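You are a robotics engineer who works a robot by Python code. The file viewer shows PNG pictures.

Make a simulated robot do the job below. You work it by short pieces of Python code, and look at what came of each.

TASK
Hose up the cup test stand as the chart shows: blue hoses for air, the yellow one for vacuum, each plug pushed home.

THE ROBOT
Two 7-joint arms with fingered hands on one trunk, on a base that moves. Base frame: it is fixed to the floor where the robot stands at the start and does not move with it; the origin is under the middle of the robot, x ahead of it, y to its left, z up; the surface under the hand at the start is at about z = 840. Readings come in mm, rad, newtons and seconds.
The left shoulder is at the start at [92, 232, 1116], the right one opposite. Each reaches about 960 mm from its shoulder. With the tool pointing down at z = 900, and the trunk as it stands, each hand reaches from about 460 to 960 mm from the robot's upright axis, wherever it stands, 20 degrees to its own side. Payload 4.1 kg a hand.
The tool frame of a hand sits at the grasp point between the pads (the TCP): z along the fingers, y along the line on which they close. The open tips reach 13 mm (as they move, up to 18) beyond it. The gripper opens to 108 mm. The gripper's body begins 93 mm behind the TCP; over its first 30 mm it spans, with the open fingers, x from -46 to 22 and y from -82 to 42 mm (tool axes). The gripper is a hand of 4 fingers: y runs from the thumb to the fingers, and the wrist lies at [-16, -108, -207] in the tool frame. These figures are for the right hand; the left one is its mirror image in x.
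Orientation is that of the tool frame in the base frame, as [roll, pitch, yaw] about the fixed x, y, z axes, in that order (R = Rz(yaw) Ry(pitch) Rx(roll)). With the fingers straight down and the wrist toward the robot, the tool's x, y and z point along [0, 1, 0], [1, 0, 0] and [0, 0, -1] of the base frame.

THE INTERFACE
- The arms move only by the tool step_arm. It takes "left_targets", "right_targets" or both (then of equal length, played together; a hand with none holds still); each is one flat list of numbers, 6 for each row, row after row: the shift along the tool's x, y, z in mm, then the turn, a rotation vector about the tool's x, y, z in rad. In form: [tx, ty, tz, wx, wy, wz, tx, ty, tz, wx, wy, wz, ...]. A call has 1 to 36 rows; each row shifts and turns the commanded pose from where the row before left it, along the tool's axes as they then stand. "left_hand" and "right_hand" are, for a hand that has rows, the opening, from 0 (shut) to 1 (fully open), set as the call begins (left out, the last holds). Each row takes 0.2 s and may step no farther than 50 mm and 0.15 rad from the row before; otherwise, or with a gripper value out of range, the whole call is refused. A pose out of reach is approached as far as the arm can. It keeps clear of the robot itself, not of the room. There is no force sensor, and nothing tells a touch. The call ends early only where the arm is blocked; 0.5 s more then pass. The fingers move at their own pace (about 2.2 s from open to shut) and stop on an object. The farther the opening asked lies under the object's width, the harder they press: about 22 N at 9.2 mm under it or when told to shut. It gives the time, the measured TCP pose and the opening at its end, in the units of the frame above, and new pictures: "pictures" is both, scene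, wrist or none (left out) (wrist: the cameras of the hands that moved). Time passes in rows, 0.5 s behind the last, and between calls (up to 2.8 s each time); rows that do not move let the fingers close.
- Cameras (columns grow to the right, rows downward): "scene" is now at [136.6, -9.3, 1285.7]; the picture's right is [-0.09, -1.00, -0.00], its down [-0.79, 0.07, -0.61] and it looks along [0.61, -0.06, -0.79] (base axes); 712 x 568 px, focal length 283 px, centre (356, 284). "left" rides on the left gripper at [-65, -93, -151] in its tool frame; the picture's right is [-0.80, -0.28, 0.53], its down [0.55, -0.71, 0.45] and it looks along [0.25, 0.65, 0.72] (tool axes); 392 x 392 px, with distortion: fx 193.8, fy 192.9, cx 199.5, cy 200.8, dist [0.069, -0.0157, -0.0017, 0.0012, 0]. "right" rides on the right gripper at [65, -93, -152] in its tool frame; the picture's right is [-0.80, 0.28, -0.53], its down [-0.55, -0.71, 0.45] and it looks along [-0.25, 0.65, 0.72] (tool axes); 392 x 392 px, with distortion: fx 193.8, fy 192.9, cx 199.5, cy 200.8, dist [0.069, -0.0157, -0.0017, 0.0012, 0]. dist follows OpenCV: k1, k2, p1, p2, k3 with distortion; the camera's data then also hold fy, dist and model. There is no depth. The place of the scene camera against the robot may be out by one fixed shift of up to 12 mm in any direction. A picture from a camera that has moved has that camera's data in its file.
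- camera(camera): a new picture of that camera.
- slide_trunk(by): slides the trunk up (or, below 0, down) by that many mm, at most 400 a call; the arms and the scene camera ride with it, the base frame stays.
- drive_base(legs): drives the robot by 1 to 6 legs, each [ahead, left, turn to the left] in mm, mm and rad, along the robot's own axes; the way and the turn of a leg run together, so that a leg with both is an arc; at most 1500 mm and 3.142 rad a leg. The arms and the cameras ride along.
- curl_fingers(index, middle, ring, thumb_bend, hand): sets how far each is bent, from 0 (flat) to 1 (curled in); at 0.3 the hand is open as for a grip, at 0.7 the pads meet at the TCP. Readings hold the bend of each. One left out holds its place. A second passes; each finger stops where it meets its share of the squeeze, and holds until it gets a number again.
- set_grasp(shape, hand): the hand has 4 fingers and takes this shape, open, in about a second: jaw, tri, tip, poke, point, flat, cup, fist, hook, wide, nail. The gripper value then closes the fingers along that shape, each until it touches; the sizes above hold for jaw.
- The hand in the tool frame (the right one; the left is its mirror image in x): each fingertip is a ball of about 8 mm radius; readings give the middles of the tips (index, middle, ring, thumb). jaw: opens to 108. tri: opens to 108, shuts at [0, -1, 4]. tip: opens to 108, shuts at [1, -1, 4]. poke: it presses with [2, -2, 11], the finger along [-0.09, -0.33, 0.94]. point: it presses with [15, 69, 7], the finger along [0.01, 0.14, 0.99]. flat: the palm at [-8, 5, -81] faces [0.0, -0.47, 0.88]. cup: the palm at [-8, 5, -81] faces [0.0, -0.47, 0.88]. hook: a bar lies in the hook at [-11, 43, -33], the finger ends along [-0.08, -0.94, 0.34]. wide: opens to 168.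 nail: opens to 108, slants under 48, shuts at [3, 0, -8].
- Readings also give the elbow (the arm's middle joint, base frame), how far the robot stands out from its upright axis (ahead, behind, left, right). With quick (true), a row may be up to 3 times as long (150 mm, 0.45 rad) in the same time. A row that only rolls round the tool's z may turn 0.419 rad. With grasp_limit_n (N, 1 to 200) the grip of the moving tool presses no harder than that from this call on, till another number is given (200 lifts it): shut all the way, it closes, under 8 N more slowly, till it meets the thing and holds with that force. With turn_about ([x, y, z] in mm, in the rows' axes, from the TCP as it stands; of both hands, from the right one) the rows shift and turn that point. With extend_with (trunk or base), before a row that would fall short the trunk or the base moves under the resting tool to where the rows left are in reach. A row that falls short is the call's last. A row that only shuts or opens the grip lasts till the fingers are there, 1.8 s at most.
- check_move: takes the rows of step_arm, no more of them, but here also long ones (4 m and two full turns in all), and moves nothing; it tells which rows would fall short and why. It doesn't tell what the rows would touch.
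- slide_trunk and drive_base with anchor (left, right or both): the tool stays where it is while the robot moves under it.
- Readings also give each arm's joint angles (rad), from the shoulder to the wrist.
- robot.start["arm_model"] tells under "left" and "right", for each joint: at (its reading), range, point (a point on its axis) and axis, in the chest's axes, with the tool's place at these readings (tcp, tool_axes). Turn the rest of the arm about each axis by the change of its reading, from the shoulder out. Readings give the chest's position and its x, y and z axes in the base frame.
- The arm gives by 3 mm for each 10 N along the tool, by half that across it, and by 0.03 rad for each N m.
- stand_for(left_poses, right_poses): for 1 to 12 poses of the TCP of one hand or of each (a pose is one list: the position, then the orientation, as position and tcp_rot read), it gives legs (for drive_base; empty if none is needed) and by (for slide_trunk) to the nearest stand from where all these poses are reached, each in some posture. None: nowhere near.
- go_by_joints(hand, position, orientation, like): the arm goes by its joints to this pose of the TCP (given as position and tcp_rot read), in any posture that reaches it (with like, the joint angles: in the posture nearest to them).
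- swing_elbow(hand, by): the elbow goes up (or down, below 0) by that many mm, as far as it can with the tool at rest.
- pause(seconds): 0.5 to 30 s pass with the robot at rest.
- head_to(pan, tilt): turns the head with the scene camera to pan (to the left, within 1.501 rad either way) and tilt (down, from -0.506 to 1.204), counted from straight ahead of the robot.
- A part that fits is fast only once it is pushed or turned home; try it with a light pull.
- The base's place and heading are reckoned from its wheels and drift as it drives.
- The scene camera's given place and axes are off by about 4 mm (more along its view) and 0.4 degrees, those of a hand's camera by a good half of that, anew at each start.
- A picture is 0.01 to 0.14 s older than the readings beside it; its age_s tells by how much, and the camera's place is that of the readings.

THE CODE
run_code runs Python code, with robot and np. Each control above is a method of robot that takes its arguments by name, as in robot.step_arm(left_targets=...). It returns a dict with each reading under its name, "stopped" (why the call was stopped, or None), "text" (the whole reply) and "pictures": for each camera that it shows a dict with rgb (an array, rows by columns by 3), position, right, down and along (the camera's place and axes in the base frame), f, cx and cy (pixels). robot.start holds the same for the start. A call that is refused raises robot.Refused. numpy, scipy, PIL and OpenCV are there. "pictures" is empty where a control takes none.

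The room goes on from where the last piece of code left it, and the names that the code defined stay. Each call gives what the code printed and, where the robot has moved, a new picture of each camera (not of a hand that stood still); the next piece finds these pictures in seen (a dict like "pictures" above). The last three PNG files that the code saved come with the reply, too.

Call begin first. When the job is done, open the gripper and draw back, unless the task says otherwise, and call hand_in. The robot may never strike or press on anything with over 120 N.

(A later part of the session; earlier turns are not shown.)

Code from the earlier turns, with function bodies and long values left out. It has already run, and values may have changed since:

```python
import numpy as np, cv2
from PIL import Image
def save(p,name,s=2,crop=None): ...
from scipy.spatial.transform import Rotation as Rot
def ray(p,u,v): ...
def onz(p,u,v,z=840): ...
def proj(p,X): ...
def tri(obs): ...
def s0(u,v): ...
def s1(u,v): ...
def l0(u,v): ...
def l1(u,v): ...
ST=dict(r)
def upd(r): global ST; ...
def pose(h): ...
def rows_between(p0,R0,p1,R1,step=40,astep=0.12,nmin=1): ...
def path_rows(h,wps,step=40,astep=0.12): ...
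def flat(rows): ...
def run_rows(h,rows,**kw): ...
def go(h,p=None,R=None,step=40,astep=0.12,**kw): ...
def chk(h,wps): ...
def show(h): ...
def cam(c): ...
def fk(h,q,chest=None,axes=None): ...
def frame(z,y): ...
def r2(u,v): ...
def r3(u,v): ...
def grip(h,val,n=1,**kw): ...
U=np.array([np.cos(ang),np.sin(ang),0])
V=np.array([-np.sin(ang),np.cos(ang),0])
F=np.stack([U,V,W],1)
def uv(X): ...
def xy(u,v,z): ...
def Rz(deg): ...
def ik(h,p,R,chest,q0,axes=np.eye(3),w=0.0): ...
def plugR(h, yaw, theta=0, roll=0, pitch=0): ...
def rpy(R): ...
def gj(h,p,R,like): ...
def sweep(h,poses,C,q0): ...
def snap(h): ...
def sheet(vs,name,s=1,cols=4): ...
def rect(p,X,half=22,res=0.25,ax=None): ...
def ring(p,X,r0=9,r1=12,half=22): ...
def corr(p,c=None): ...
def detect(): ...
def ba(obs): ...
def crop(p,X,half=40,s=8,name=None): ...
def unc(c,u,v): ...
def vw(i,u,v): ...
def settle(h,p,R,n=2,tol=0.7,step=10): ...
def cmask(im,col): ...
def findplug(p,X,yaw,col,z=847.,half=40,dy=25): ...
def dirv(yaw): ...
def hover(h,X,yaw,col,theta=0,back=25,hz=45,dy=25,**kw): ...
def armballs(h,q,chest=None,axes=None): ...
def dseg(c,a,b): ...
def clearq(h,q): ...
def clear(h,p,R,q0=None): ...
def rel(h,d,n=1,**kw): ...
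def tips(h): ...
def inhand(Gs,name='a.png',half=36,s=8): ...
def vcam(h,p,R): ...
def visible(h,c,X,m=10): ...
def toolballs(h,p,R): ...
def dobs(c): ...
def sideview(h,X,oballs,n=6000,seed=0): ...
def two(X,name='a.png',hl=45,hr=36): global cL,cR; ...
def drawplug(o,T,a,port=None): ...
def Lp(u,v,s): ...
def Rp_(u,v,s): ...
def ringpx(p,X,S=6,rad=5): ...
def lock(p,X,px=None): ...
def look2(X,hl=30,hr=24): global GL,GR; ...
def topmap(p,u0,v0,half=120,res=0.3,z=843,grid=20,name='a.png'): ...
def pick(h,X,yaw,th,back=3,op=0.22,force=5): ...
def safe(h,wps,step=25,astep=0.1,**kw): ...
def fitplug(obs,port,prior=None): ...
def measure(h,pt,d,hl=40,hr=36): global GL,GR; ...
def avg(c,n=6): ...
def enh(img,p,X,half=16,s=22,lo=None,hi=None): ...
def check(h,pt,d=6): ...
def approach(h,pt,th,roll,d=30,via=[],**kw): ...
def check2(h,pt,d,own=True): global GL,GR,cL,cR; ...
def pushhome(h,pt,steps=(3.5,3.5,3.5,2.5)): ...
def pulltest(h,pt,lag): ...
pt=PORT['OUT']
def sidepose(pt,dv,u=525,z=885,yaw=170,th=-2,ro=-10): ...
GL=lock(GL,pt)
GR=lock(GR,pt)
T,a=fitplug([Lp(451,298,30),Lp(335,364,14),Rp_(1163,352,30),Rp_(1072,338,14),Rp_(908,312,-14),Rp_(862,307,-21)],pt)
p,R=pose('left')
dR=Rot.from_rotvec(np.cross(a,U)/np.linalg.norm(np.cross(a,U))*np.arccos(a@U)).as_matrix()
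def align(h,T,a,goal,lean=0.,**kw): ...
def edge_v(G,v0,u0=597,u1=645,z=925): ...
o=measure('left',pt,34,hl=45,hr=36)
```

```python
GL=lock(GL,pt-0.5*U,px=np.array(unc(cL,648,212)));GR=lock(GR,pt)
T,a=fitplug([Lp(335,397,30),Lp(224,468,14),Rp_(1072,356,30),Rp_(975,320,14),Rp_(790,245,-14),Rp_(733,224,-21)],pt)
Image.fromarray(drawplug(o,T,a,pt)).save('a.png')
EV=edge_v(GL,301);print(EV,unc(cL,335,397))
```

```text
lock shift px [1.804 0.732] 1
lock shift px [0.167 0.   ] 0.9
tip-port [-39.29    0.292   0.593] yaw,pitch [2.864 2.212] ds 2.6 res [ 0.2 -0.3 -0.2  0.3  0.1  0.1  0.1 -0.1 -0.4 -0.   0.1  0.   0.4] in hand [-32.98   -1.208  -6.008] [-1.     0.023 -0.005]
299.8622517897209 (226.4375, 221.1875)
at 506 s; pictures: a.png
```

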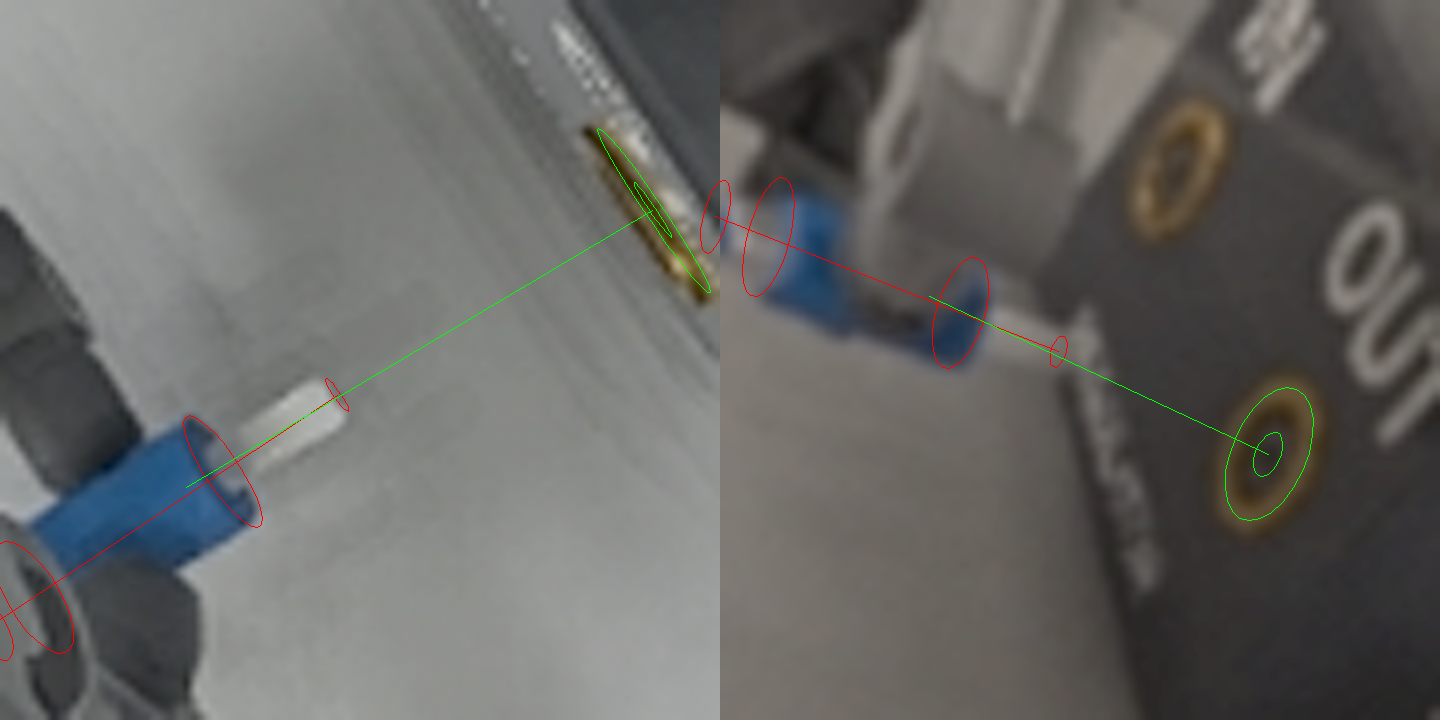

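```python
def check3(h,pt,d,ev=None,v0=None):
    global GL,GR,cL,cR
    o_='left' if h=='right' else 'right'
    GL=corr(snap(h));GR=corr(snap(o_))
    if ev is not None:
        e=edge_v(GL,v0);print('edge shift',round(ev-e,2));GL=dict(GL);GL['position']=GL['position']+(ev-e)*1.1*V
    GR=lock(GR,pt);out=[]
    for G in(GL,GR):
        im,cc=enh(avg(G['hand'],4),G,pt-(d+8)*U,half=20 if G is GR else 24,s=18 if G is GR else 15,hi=None if G is GR else 215)
        if G is GL:cL=cc
        else:cR=cc
        out.append(im)
    o=np.hstack(out);Image.fromarray(np.vstack([o,drawplug(o,pt-d*U,U,pt)])).save('a.png');return o
rel('left',pt-9*U-T,n=6);print(tips('left'),clearq('left',ST['left_joint angles']));o=check3('left',pt,9,EV,301)
```

```text
[542.846 324.628 878.4  ] gap 10.5 idx [-2.7, 11.4, -7.4] mid [8.7, -3.6, -59.5] th [-1.6, -13.7, -9.1] [(24, 'palm', 'reg'), (25, 'palm', 'gauge'), (27, 'palm', 'gauge')]
edge shift 0.93
lock shift px [0.167 0.   ] 0.89
at 508 s; pictures: scene, left, a.png
```

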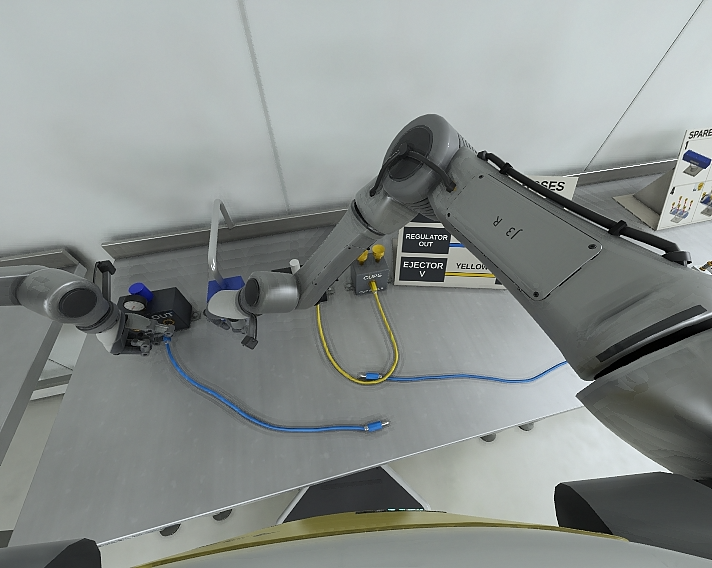

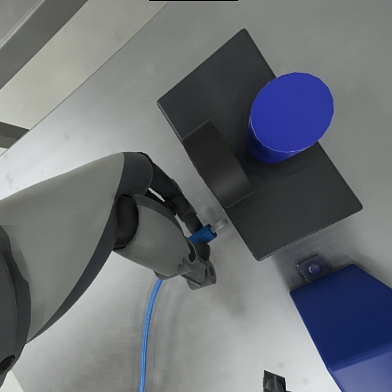

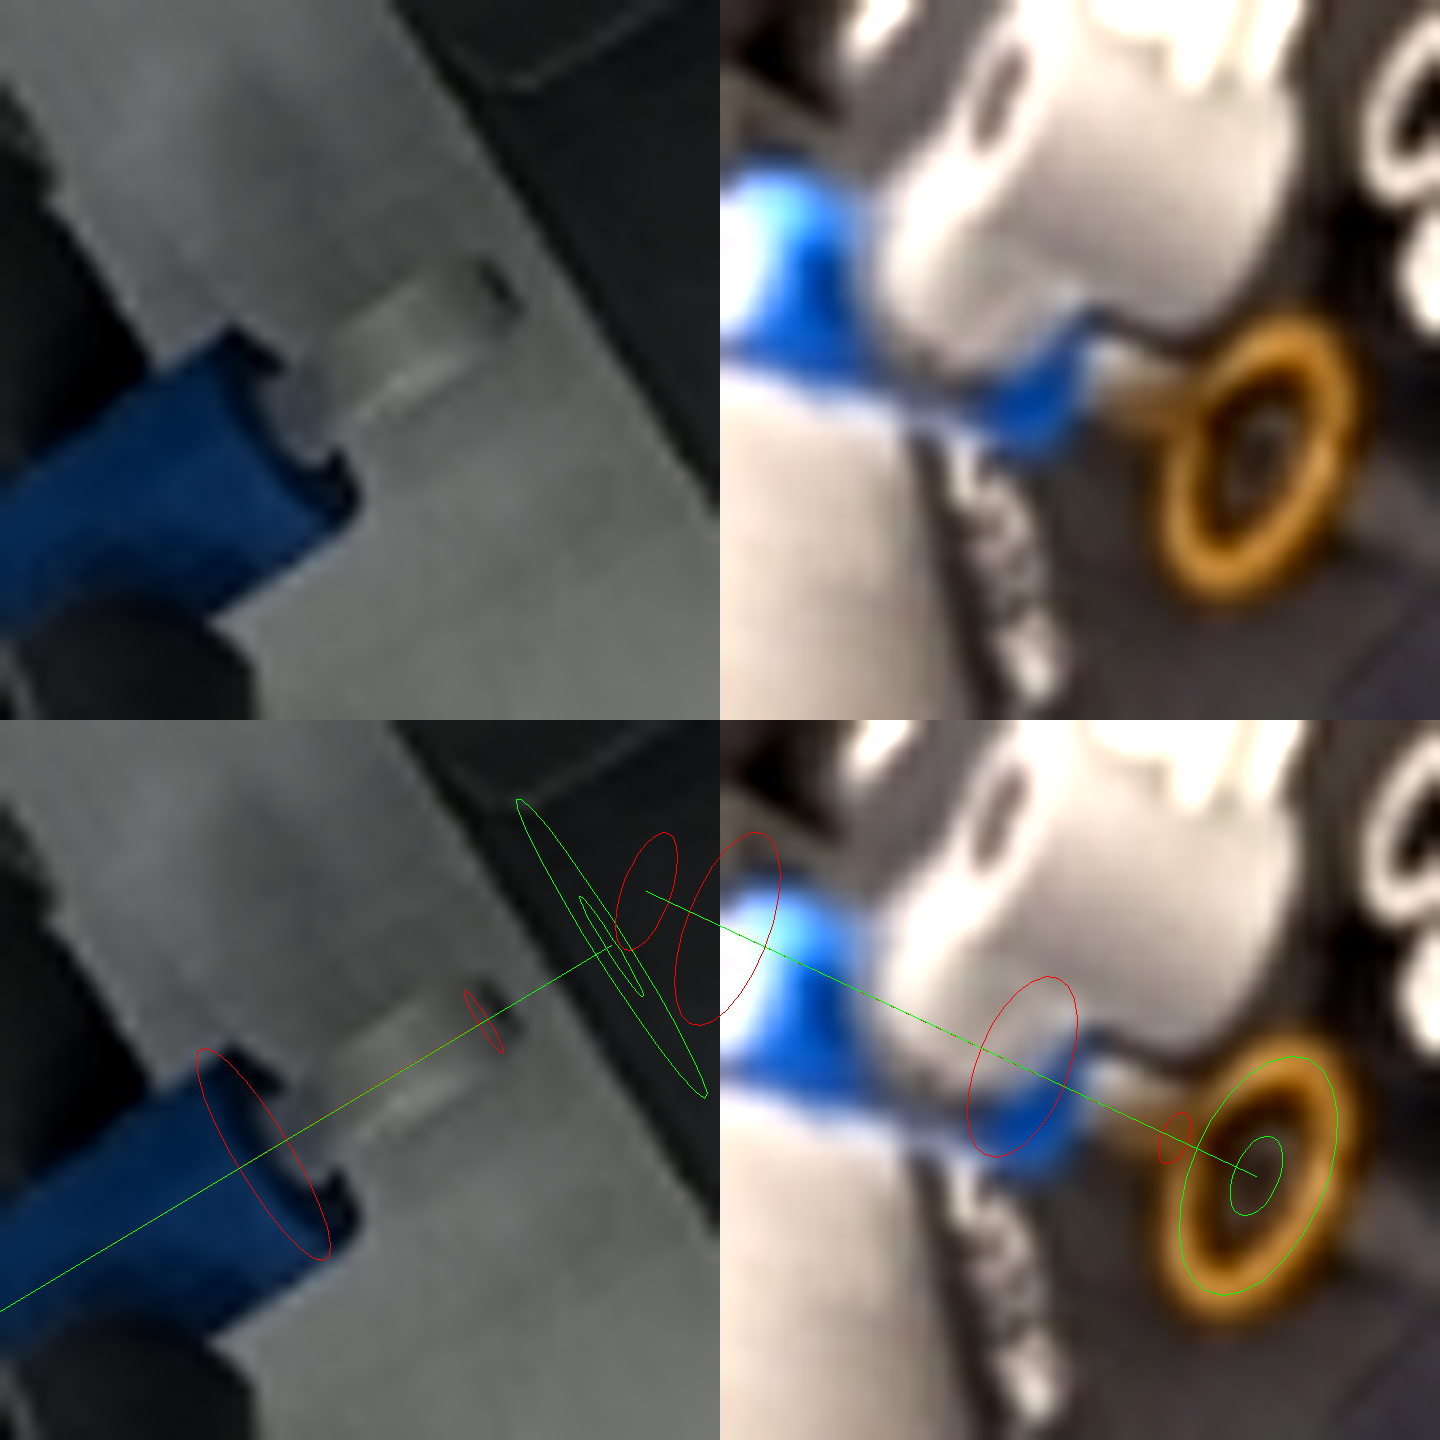

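```python
rel('left',xy(6,-0.4,-0.7),n=3);print(tips('left'));o=check3('left',pt,2,EV,301)
```

```text
[550.026 323.959 878.7  ] gap 9.6 idx [-2.7, 11.4, -7.4] mid [8.7, -3.6, -59.5] th [-1.6, -13.7, -9.1]
edge shift 1.12
lock shift px [0.167 0.333] 0.81
at 509 s; pictures: scene, left, a.png
```

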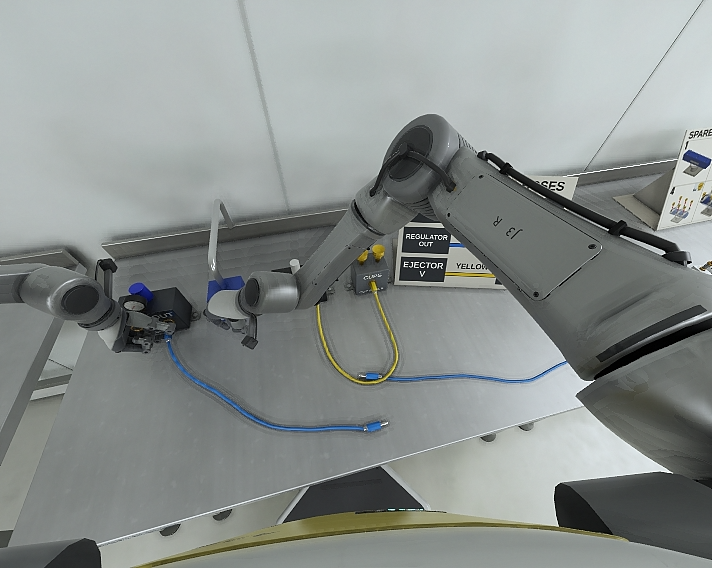

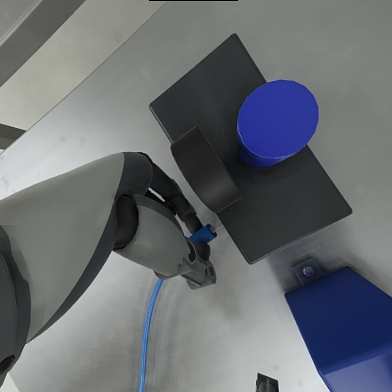

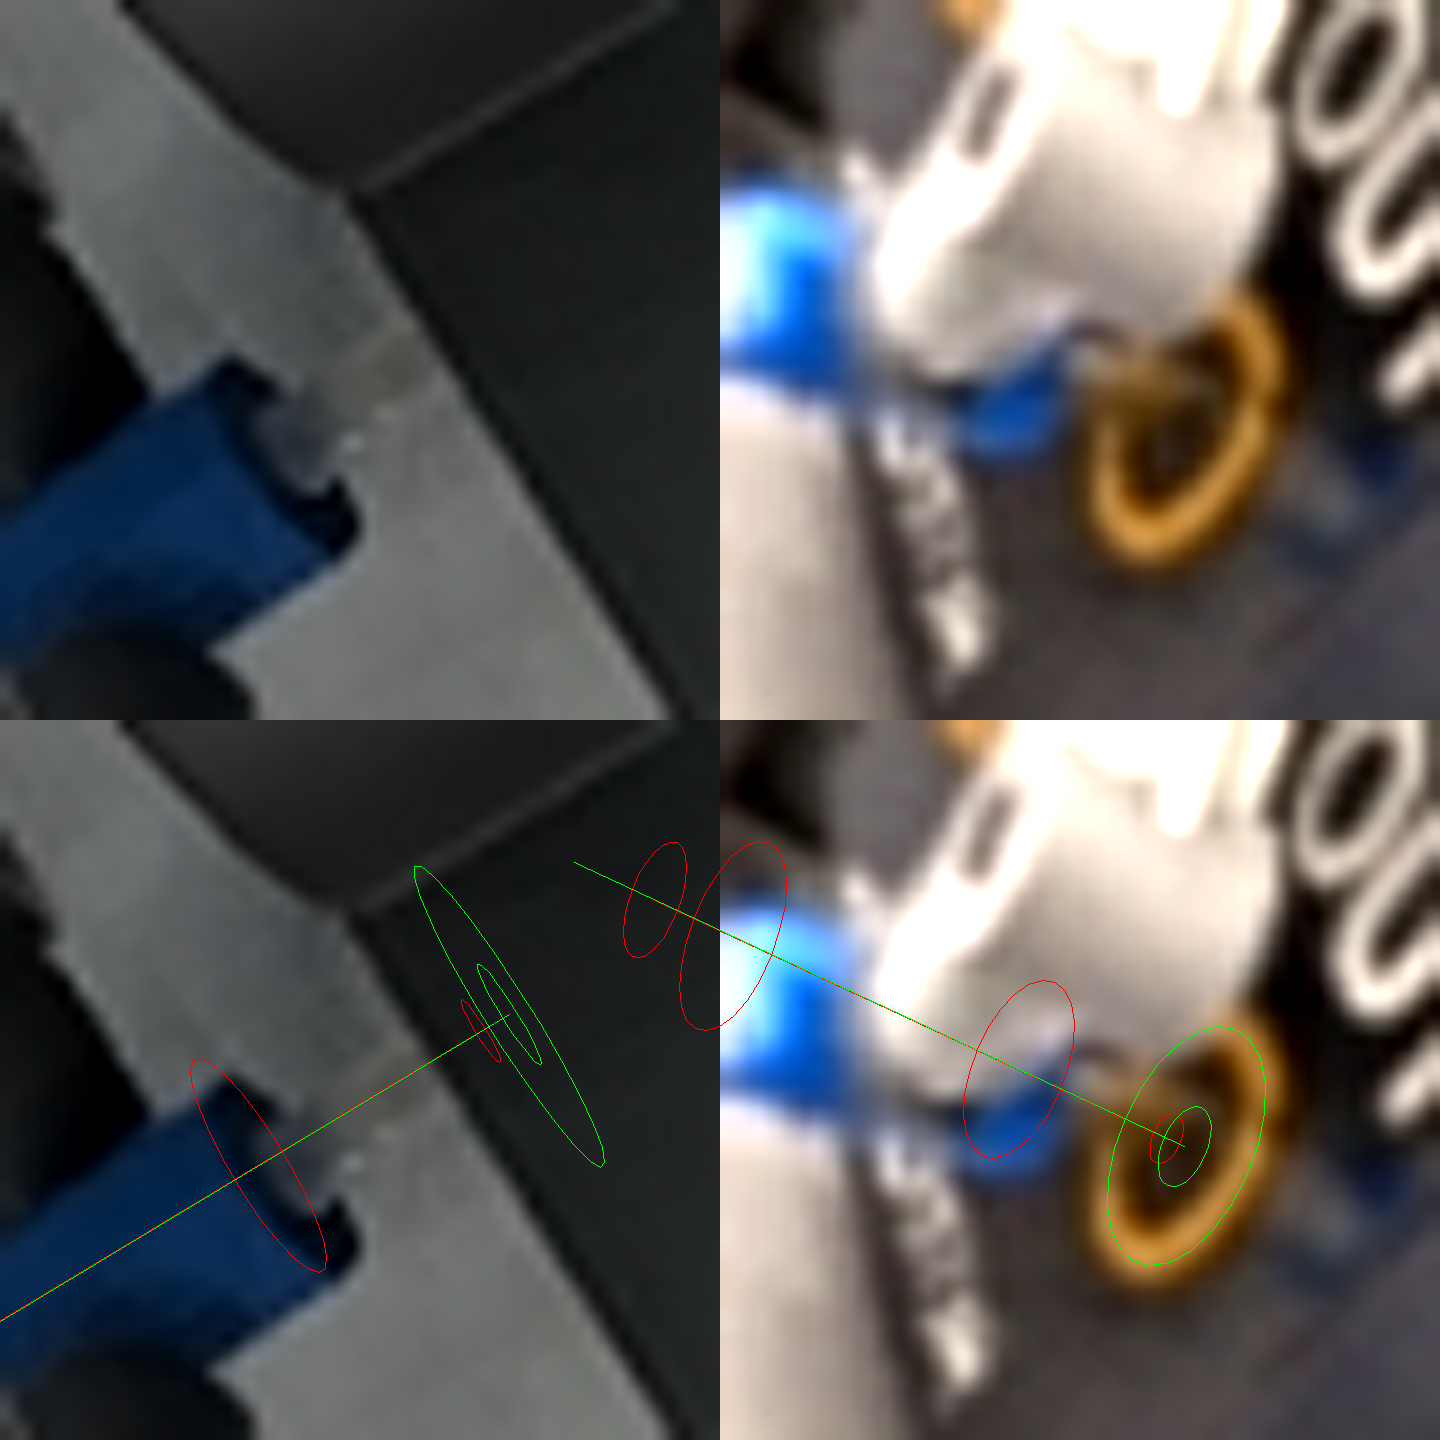

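```python
import inspect
print(uv(pose('left')[0]),uv(pose('right')[0]))
```

```text
[550.026 323.959 878.7  ] [529.172 180.365 883.4  ]
at 509 s; pictures: none, as the robot has not moved
```

```python
o=check3('left',pt,2,EV,301)
```

```text
edge shift 1.11
lock shift px [0.167 0.333] 0.81
at 509 s; pictures: a.png
```

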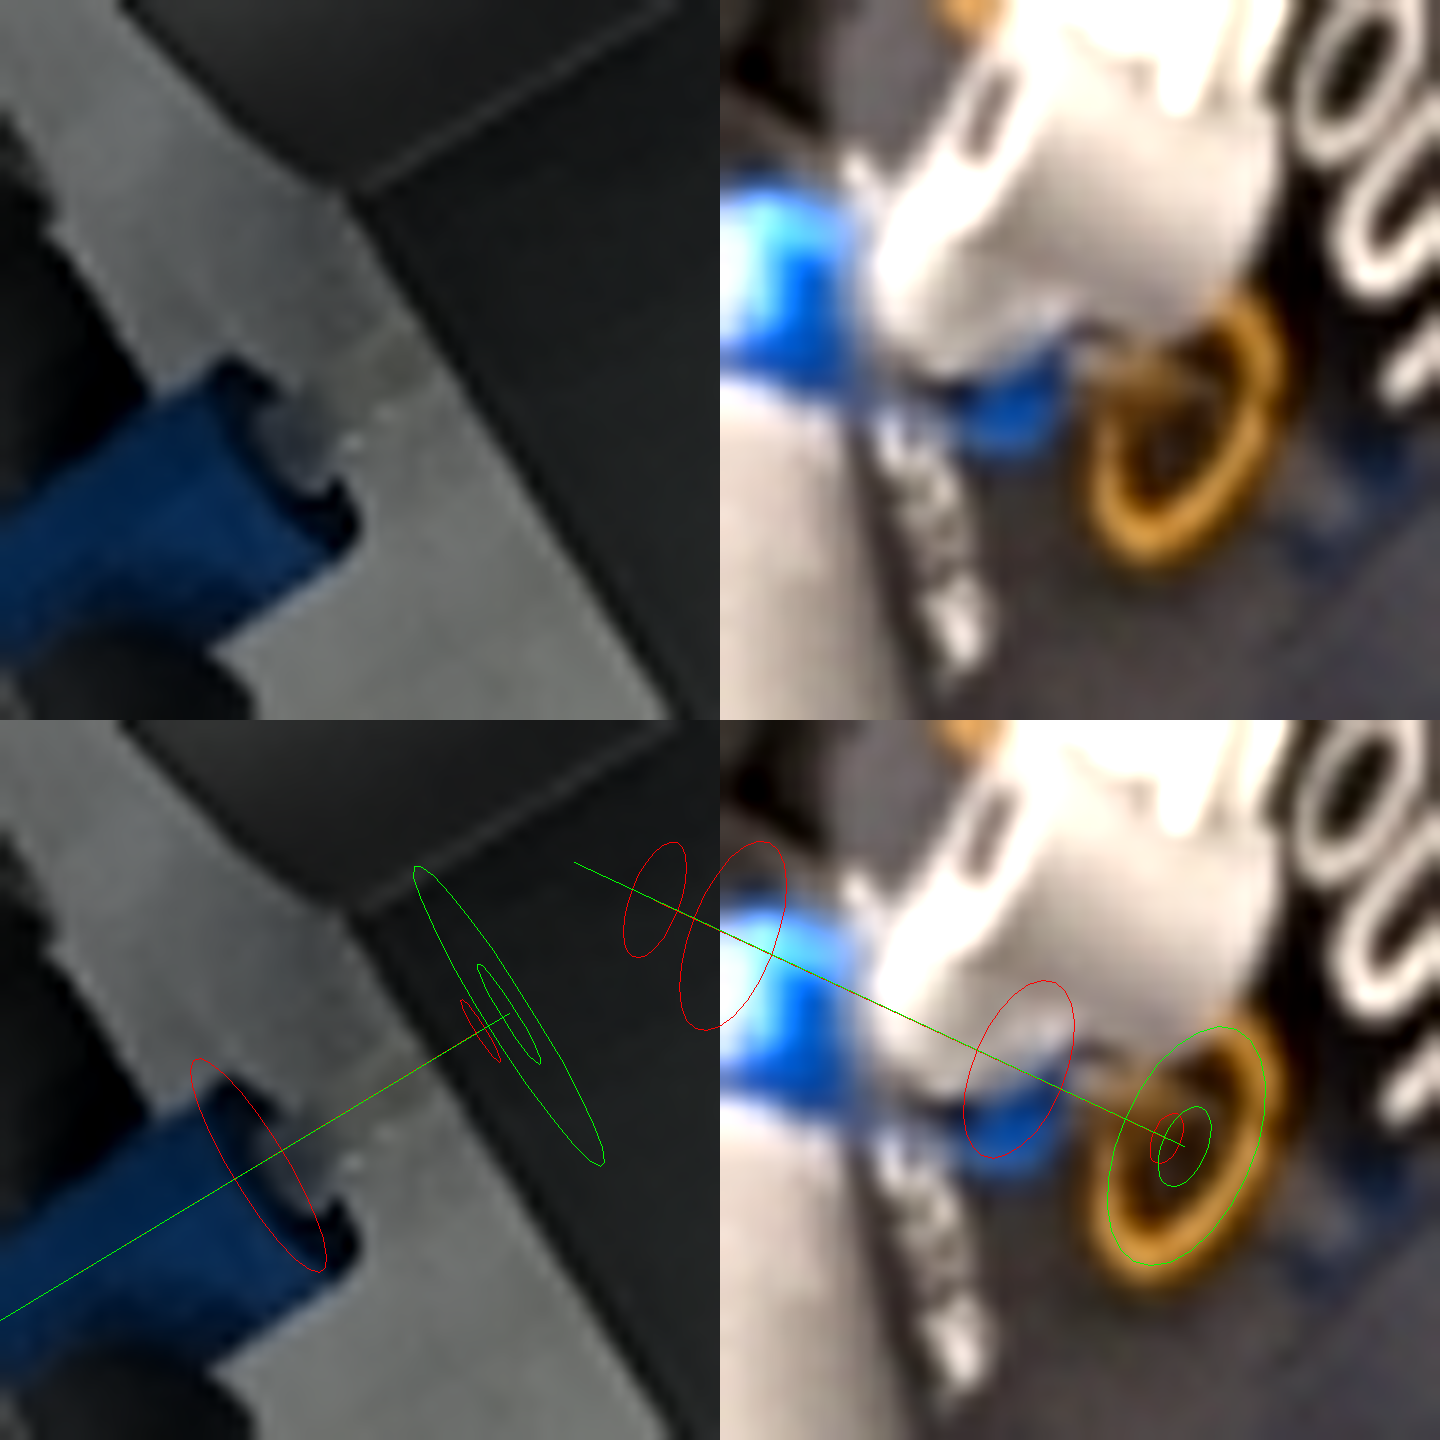

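```python
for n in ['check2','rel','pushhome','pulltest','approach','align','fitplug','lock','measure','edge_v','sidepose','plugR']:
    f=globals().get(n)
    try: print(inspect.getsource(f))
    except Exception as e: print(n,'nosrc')
rel('left',xy(1.5,0,-0.6),n=2); rel('left',xy(4.5,0,0),n=5)
print(uv(pose('left')[0]),ST['left_finger_gap'])
o=check3('left',pt,-4,EV,301)
```

```text
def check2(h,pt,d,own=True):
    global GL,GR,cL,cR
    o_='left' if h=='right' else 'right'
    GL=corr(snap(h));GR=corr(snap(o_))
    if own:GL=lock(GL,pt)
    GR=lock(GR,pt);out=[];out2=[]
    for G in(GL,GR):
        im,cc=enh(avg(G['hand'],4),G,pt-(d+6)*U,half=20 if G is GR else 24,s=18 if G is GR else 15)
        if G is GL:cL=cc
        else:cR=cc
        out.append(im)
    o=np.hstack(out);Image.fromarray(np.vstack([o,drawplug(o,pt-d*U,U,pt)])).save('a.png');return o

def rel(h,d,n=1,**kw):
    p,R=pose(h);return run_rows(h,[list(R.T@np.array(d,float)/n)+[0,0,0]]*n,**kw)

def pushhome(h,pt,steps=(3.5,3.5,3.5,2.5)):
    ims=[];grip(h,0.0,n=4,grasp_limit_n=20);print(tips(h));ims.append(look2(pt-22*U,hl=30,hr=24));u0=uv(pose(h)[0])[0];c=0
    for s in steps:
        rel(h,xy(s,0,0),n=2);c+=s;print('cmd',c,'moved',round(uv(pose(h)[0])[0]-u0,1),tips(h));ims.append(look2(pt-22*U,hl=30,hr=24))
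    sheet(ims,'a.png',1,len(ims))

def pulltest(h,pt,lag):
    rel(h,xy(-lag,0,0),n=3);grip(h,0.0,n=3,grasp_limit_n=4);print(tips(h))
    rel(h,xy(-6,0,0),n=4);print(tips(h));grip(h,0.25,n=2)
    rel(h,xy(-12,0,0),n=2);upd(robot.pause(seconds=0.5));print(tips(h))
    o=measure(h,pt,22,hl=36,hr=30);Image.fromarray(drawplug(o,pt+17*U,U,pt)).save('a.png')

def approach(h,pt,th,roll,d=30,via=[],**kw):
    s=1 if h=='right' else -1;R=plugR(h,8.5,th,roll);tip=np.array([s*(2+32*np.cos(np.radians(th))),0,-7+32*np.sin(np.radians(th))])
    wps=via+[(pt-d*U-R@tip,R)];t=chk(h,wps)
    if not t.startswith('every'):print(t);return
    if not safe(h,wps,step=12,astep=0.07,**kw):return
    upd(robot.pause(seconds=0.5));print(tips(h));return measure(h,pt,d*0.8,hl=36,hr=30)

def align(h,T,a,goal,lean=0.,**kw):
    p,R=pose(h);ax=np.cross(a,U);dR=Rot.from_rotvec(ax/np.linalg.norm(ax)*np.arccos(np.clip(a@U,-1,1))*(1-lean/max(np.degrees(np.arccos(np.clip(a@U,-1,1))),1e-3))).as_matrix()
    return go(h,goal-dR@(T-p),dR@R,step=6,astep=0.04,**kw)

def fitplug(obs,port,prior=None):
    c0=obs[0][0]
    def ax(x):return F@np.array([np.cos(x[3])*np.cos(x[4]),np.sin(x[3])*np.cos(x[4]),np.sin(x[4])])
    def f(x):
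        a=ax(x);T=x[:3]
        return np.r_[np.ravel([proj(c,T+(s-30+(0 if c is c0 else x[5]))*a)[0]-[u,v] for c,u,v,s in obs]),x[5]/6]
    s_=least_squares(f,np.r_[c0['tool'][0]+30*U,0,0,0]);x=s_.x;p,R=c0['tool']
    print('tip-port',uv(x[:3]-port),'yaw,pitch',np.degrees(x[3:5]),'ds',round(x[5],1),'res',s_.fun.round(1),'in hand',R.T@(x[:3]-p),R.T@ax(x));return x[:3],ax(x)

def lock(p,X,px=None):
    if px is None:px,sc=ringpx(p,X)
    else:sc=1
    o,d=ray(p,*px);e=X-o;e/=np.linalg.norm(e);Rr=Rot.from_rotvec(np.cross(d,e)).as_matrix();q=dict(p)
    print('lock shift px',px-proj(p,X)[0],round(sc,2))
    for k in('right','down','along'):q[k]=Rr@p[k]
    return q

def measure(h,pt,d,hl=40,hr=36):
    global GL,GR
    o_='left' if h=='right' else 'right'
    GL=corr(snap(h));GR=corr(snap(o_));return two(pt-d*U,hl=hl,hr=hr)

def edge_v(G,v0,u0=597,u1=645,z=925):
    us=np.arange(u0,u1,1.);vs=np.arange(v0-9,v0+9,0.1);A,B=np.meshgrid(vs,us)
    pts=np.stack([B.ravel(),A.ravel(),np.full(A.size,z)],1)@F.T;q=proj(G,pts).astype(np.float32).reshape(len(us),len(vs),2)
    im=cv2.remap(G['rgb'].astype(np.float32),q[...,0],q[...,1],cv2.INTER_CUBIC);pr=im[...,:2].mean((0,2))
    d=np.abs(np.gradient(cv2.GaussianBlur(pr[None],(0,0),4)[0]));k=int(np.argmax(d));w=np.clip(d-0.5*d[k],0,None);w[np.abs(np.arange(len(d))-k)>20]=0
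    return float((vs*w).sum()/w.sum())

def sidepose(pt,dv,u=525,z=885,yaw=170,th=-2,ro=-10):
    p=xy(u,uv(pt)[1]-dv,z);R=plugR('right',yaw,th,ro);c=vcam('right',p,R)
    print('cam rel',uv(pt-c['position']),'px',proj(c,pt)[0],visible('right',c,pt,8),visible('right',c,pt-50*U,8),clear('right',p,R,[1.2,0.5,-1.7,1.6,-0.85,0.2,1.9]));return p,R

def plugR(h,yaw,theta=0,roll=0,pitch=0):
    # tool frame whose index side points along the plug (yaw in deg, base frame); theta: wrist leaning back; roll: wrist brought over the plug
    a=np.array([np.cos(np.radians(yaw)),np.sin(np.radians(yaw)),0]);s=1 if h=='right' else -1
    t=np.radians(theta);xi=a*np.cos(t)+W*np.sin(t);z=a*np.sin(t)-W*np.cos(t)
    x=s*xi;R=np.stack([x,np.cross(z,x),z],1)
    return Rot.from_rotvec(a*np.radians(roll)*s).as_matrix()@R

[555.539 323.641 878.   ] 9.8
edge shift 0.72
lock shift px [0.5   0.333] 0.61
at 512 s; pictures: scene, left, a.png
```

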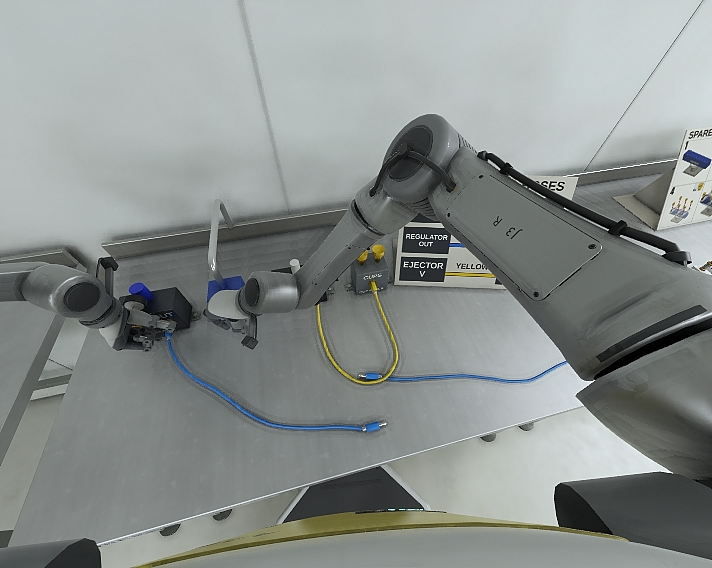

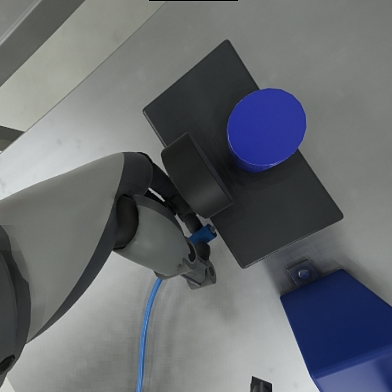

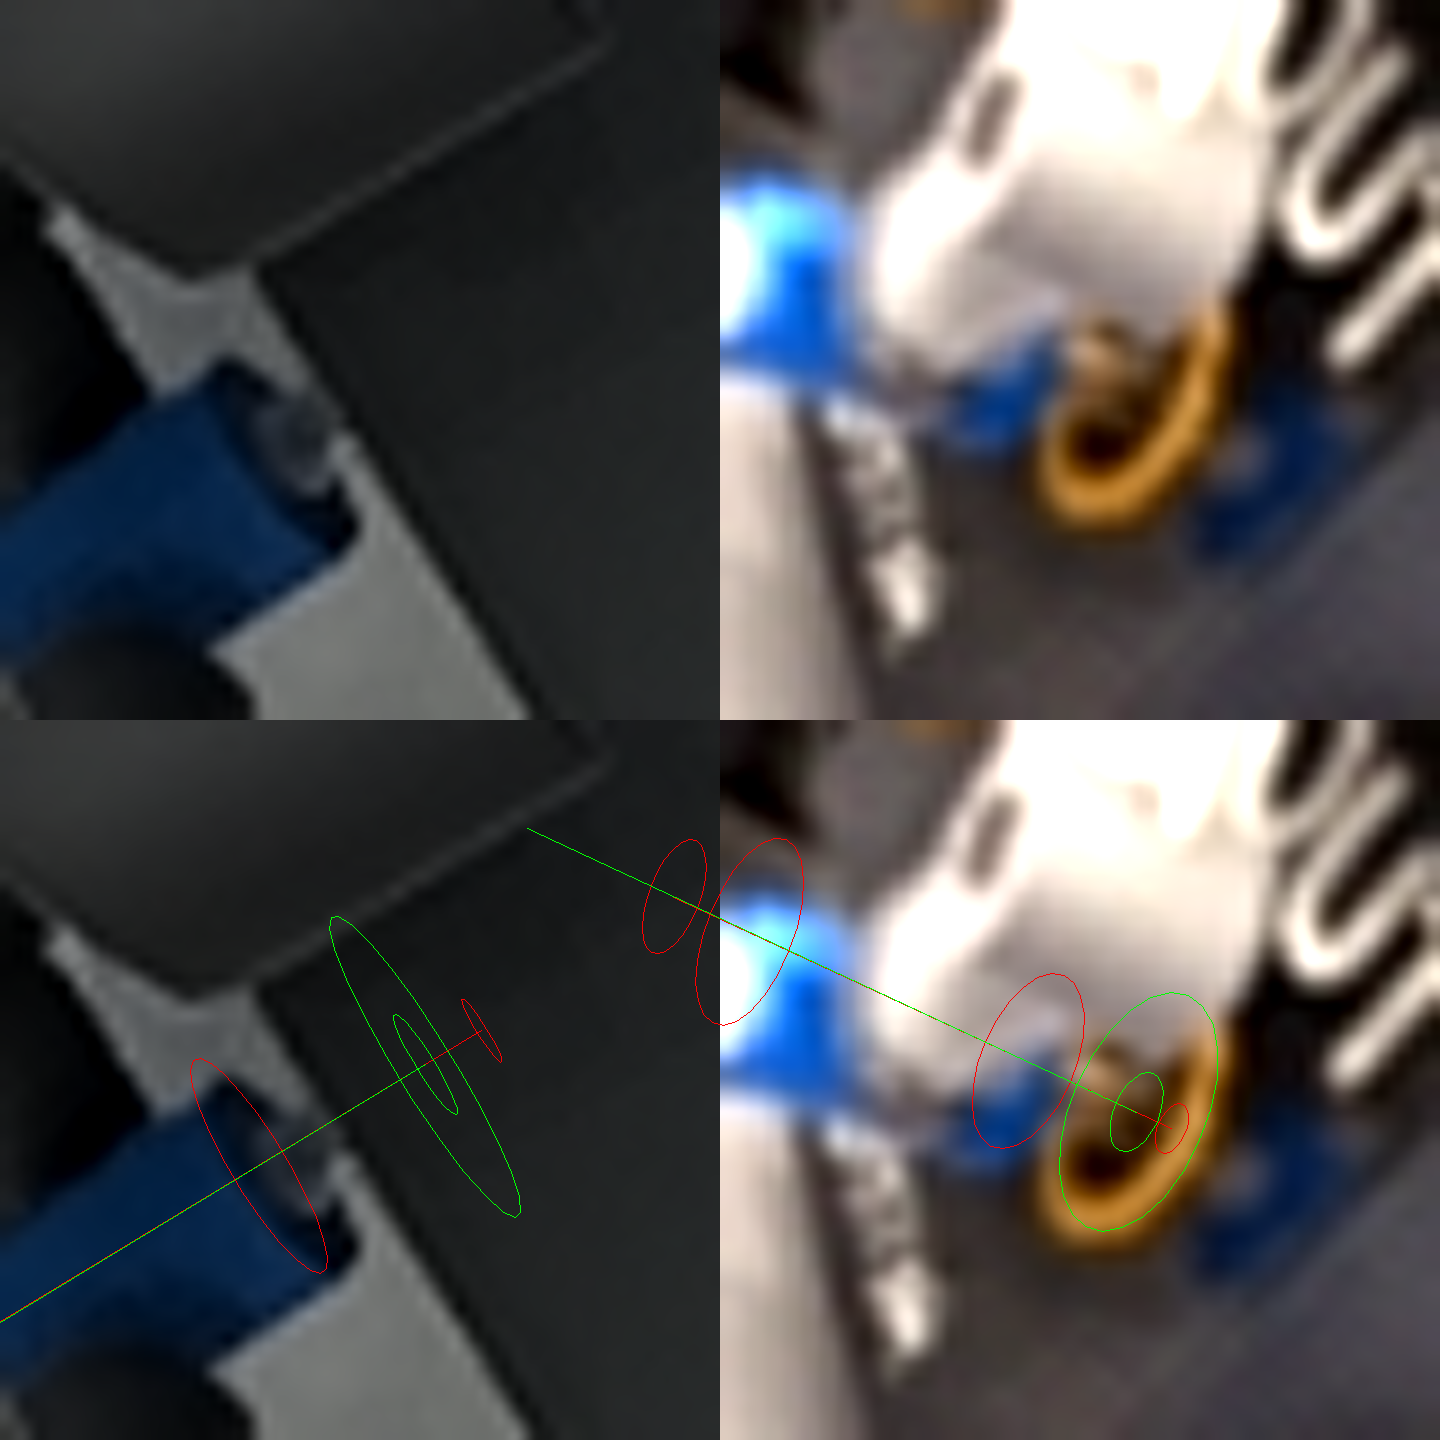

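```python
rel('left',xy(3,0,0.3),n=3)
print(uv(pose('left')[0]),ST['left_finger_gap'],clearq('left',ST['left_joint angles']))
o=check3('left',pt,-7,EV,301)
save(cam('right'),'b.png',3)
```

```text
[558.877 323.648 877.7  ] 9.3 [(10, 'palm', 'reg'), (10, 'palm', 'gauge'), (12, 'palm', 'gauge')]
edge shift 0.91
lock shift px [0.333 0.167] 0.53
at 513 s; pictures: scene, left, a.png, b.png
```

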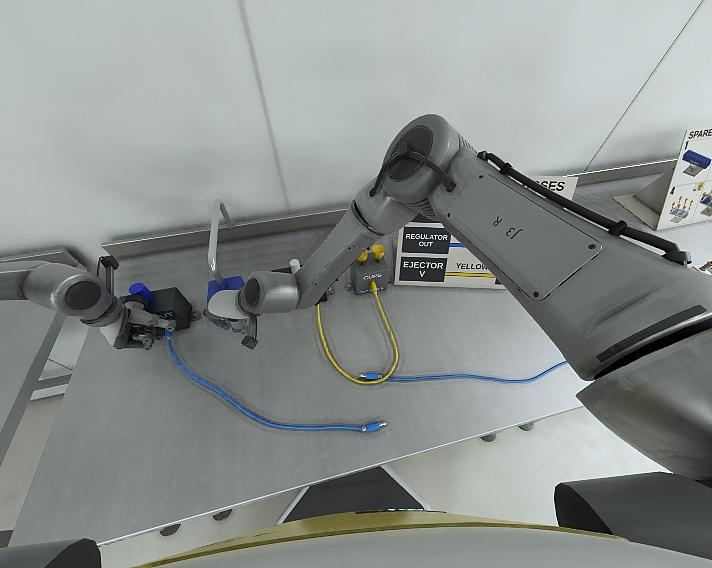

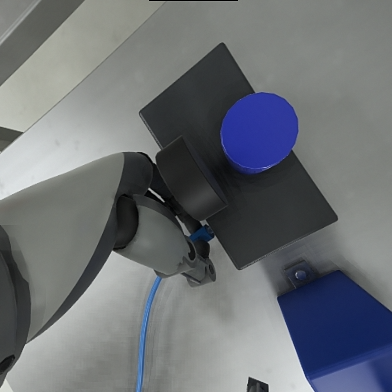

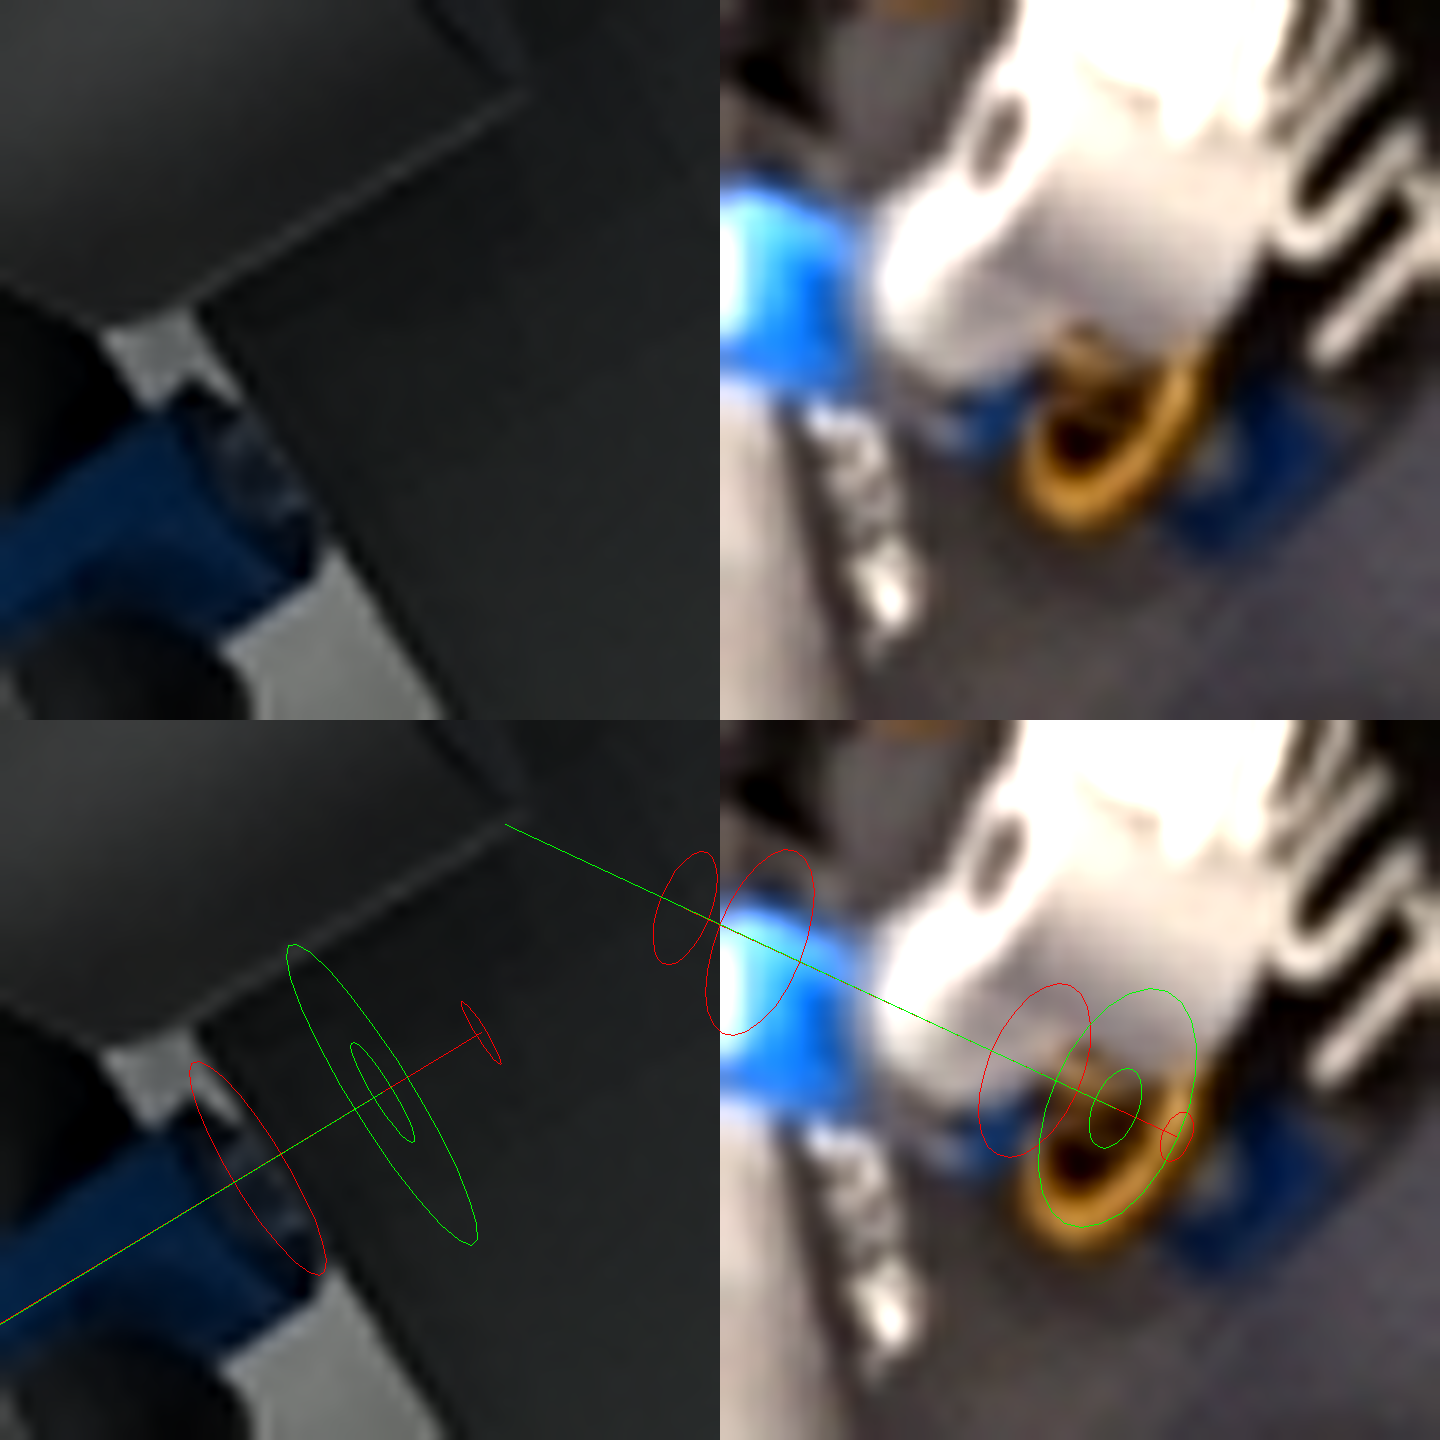

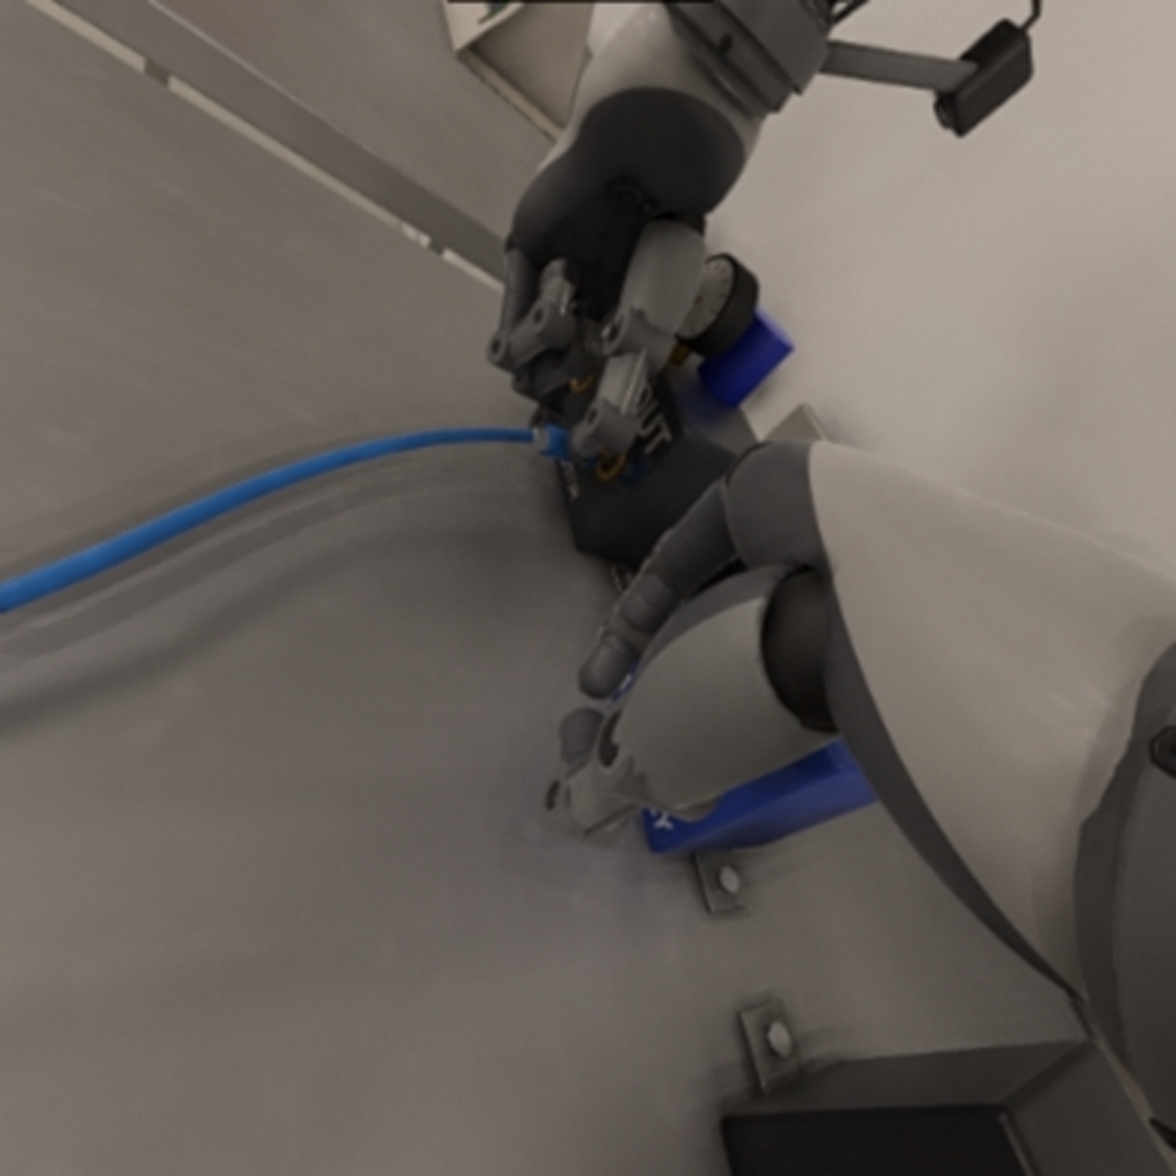

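```python
GL=corr(snap('left'));GR=corr(snap('right'))
print(uv(GL['position']),uv(GR['position']))
e=edge_v(GL,301);GL=dict(GL);GL['position']=GL['position']+(EV-e)*1.1*V
GR=lock(GR,pt)
aR=avg('right',10);aL=avg('left',6)
i1,cL=enh(aL,GL,pt-18*U,half=36,s=10,hi=215)
i2,cR=enh(aR,GR,pt-22*U,half=30,s=12,hi=170)
o=np.hstack([i1,i2]);Image.fromarray(np.vstack([o,drawplug(o,pt+4.5*U,U,pt)])).save('a.png')
```

```text
[ 615.895  348.811 1058.488] [ 414.952  106.555 1016.369]
lock shift px [0.333 0.167] 0.55
at 513 s; pictures: a.png
```

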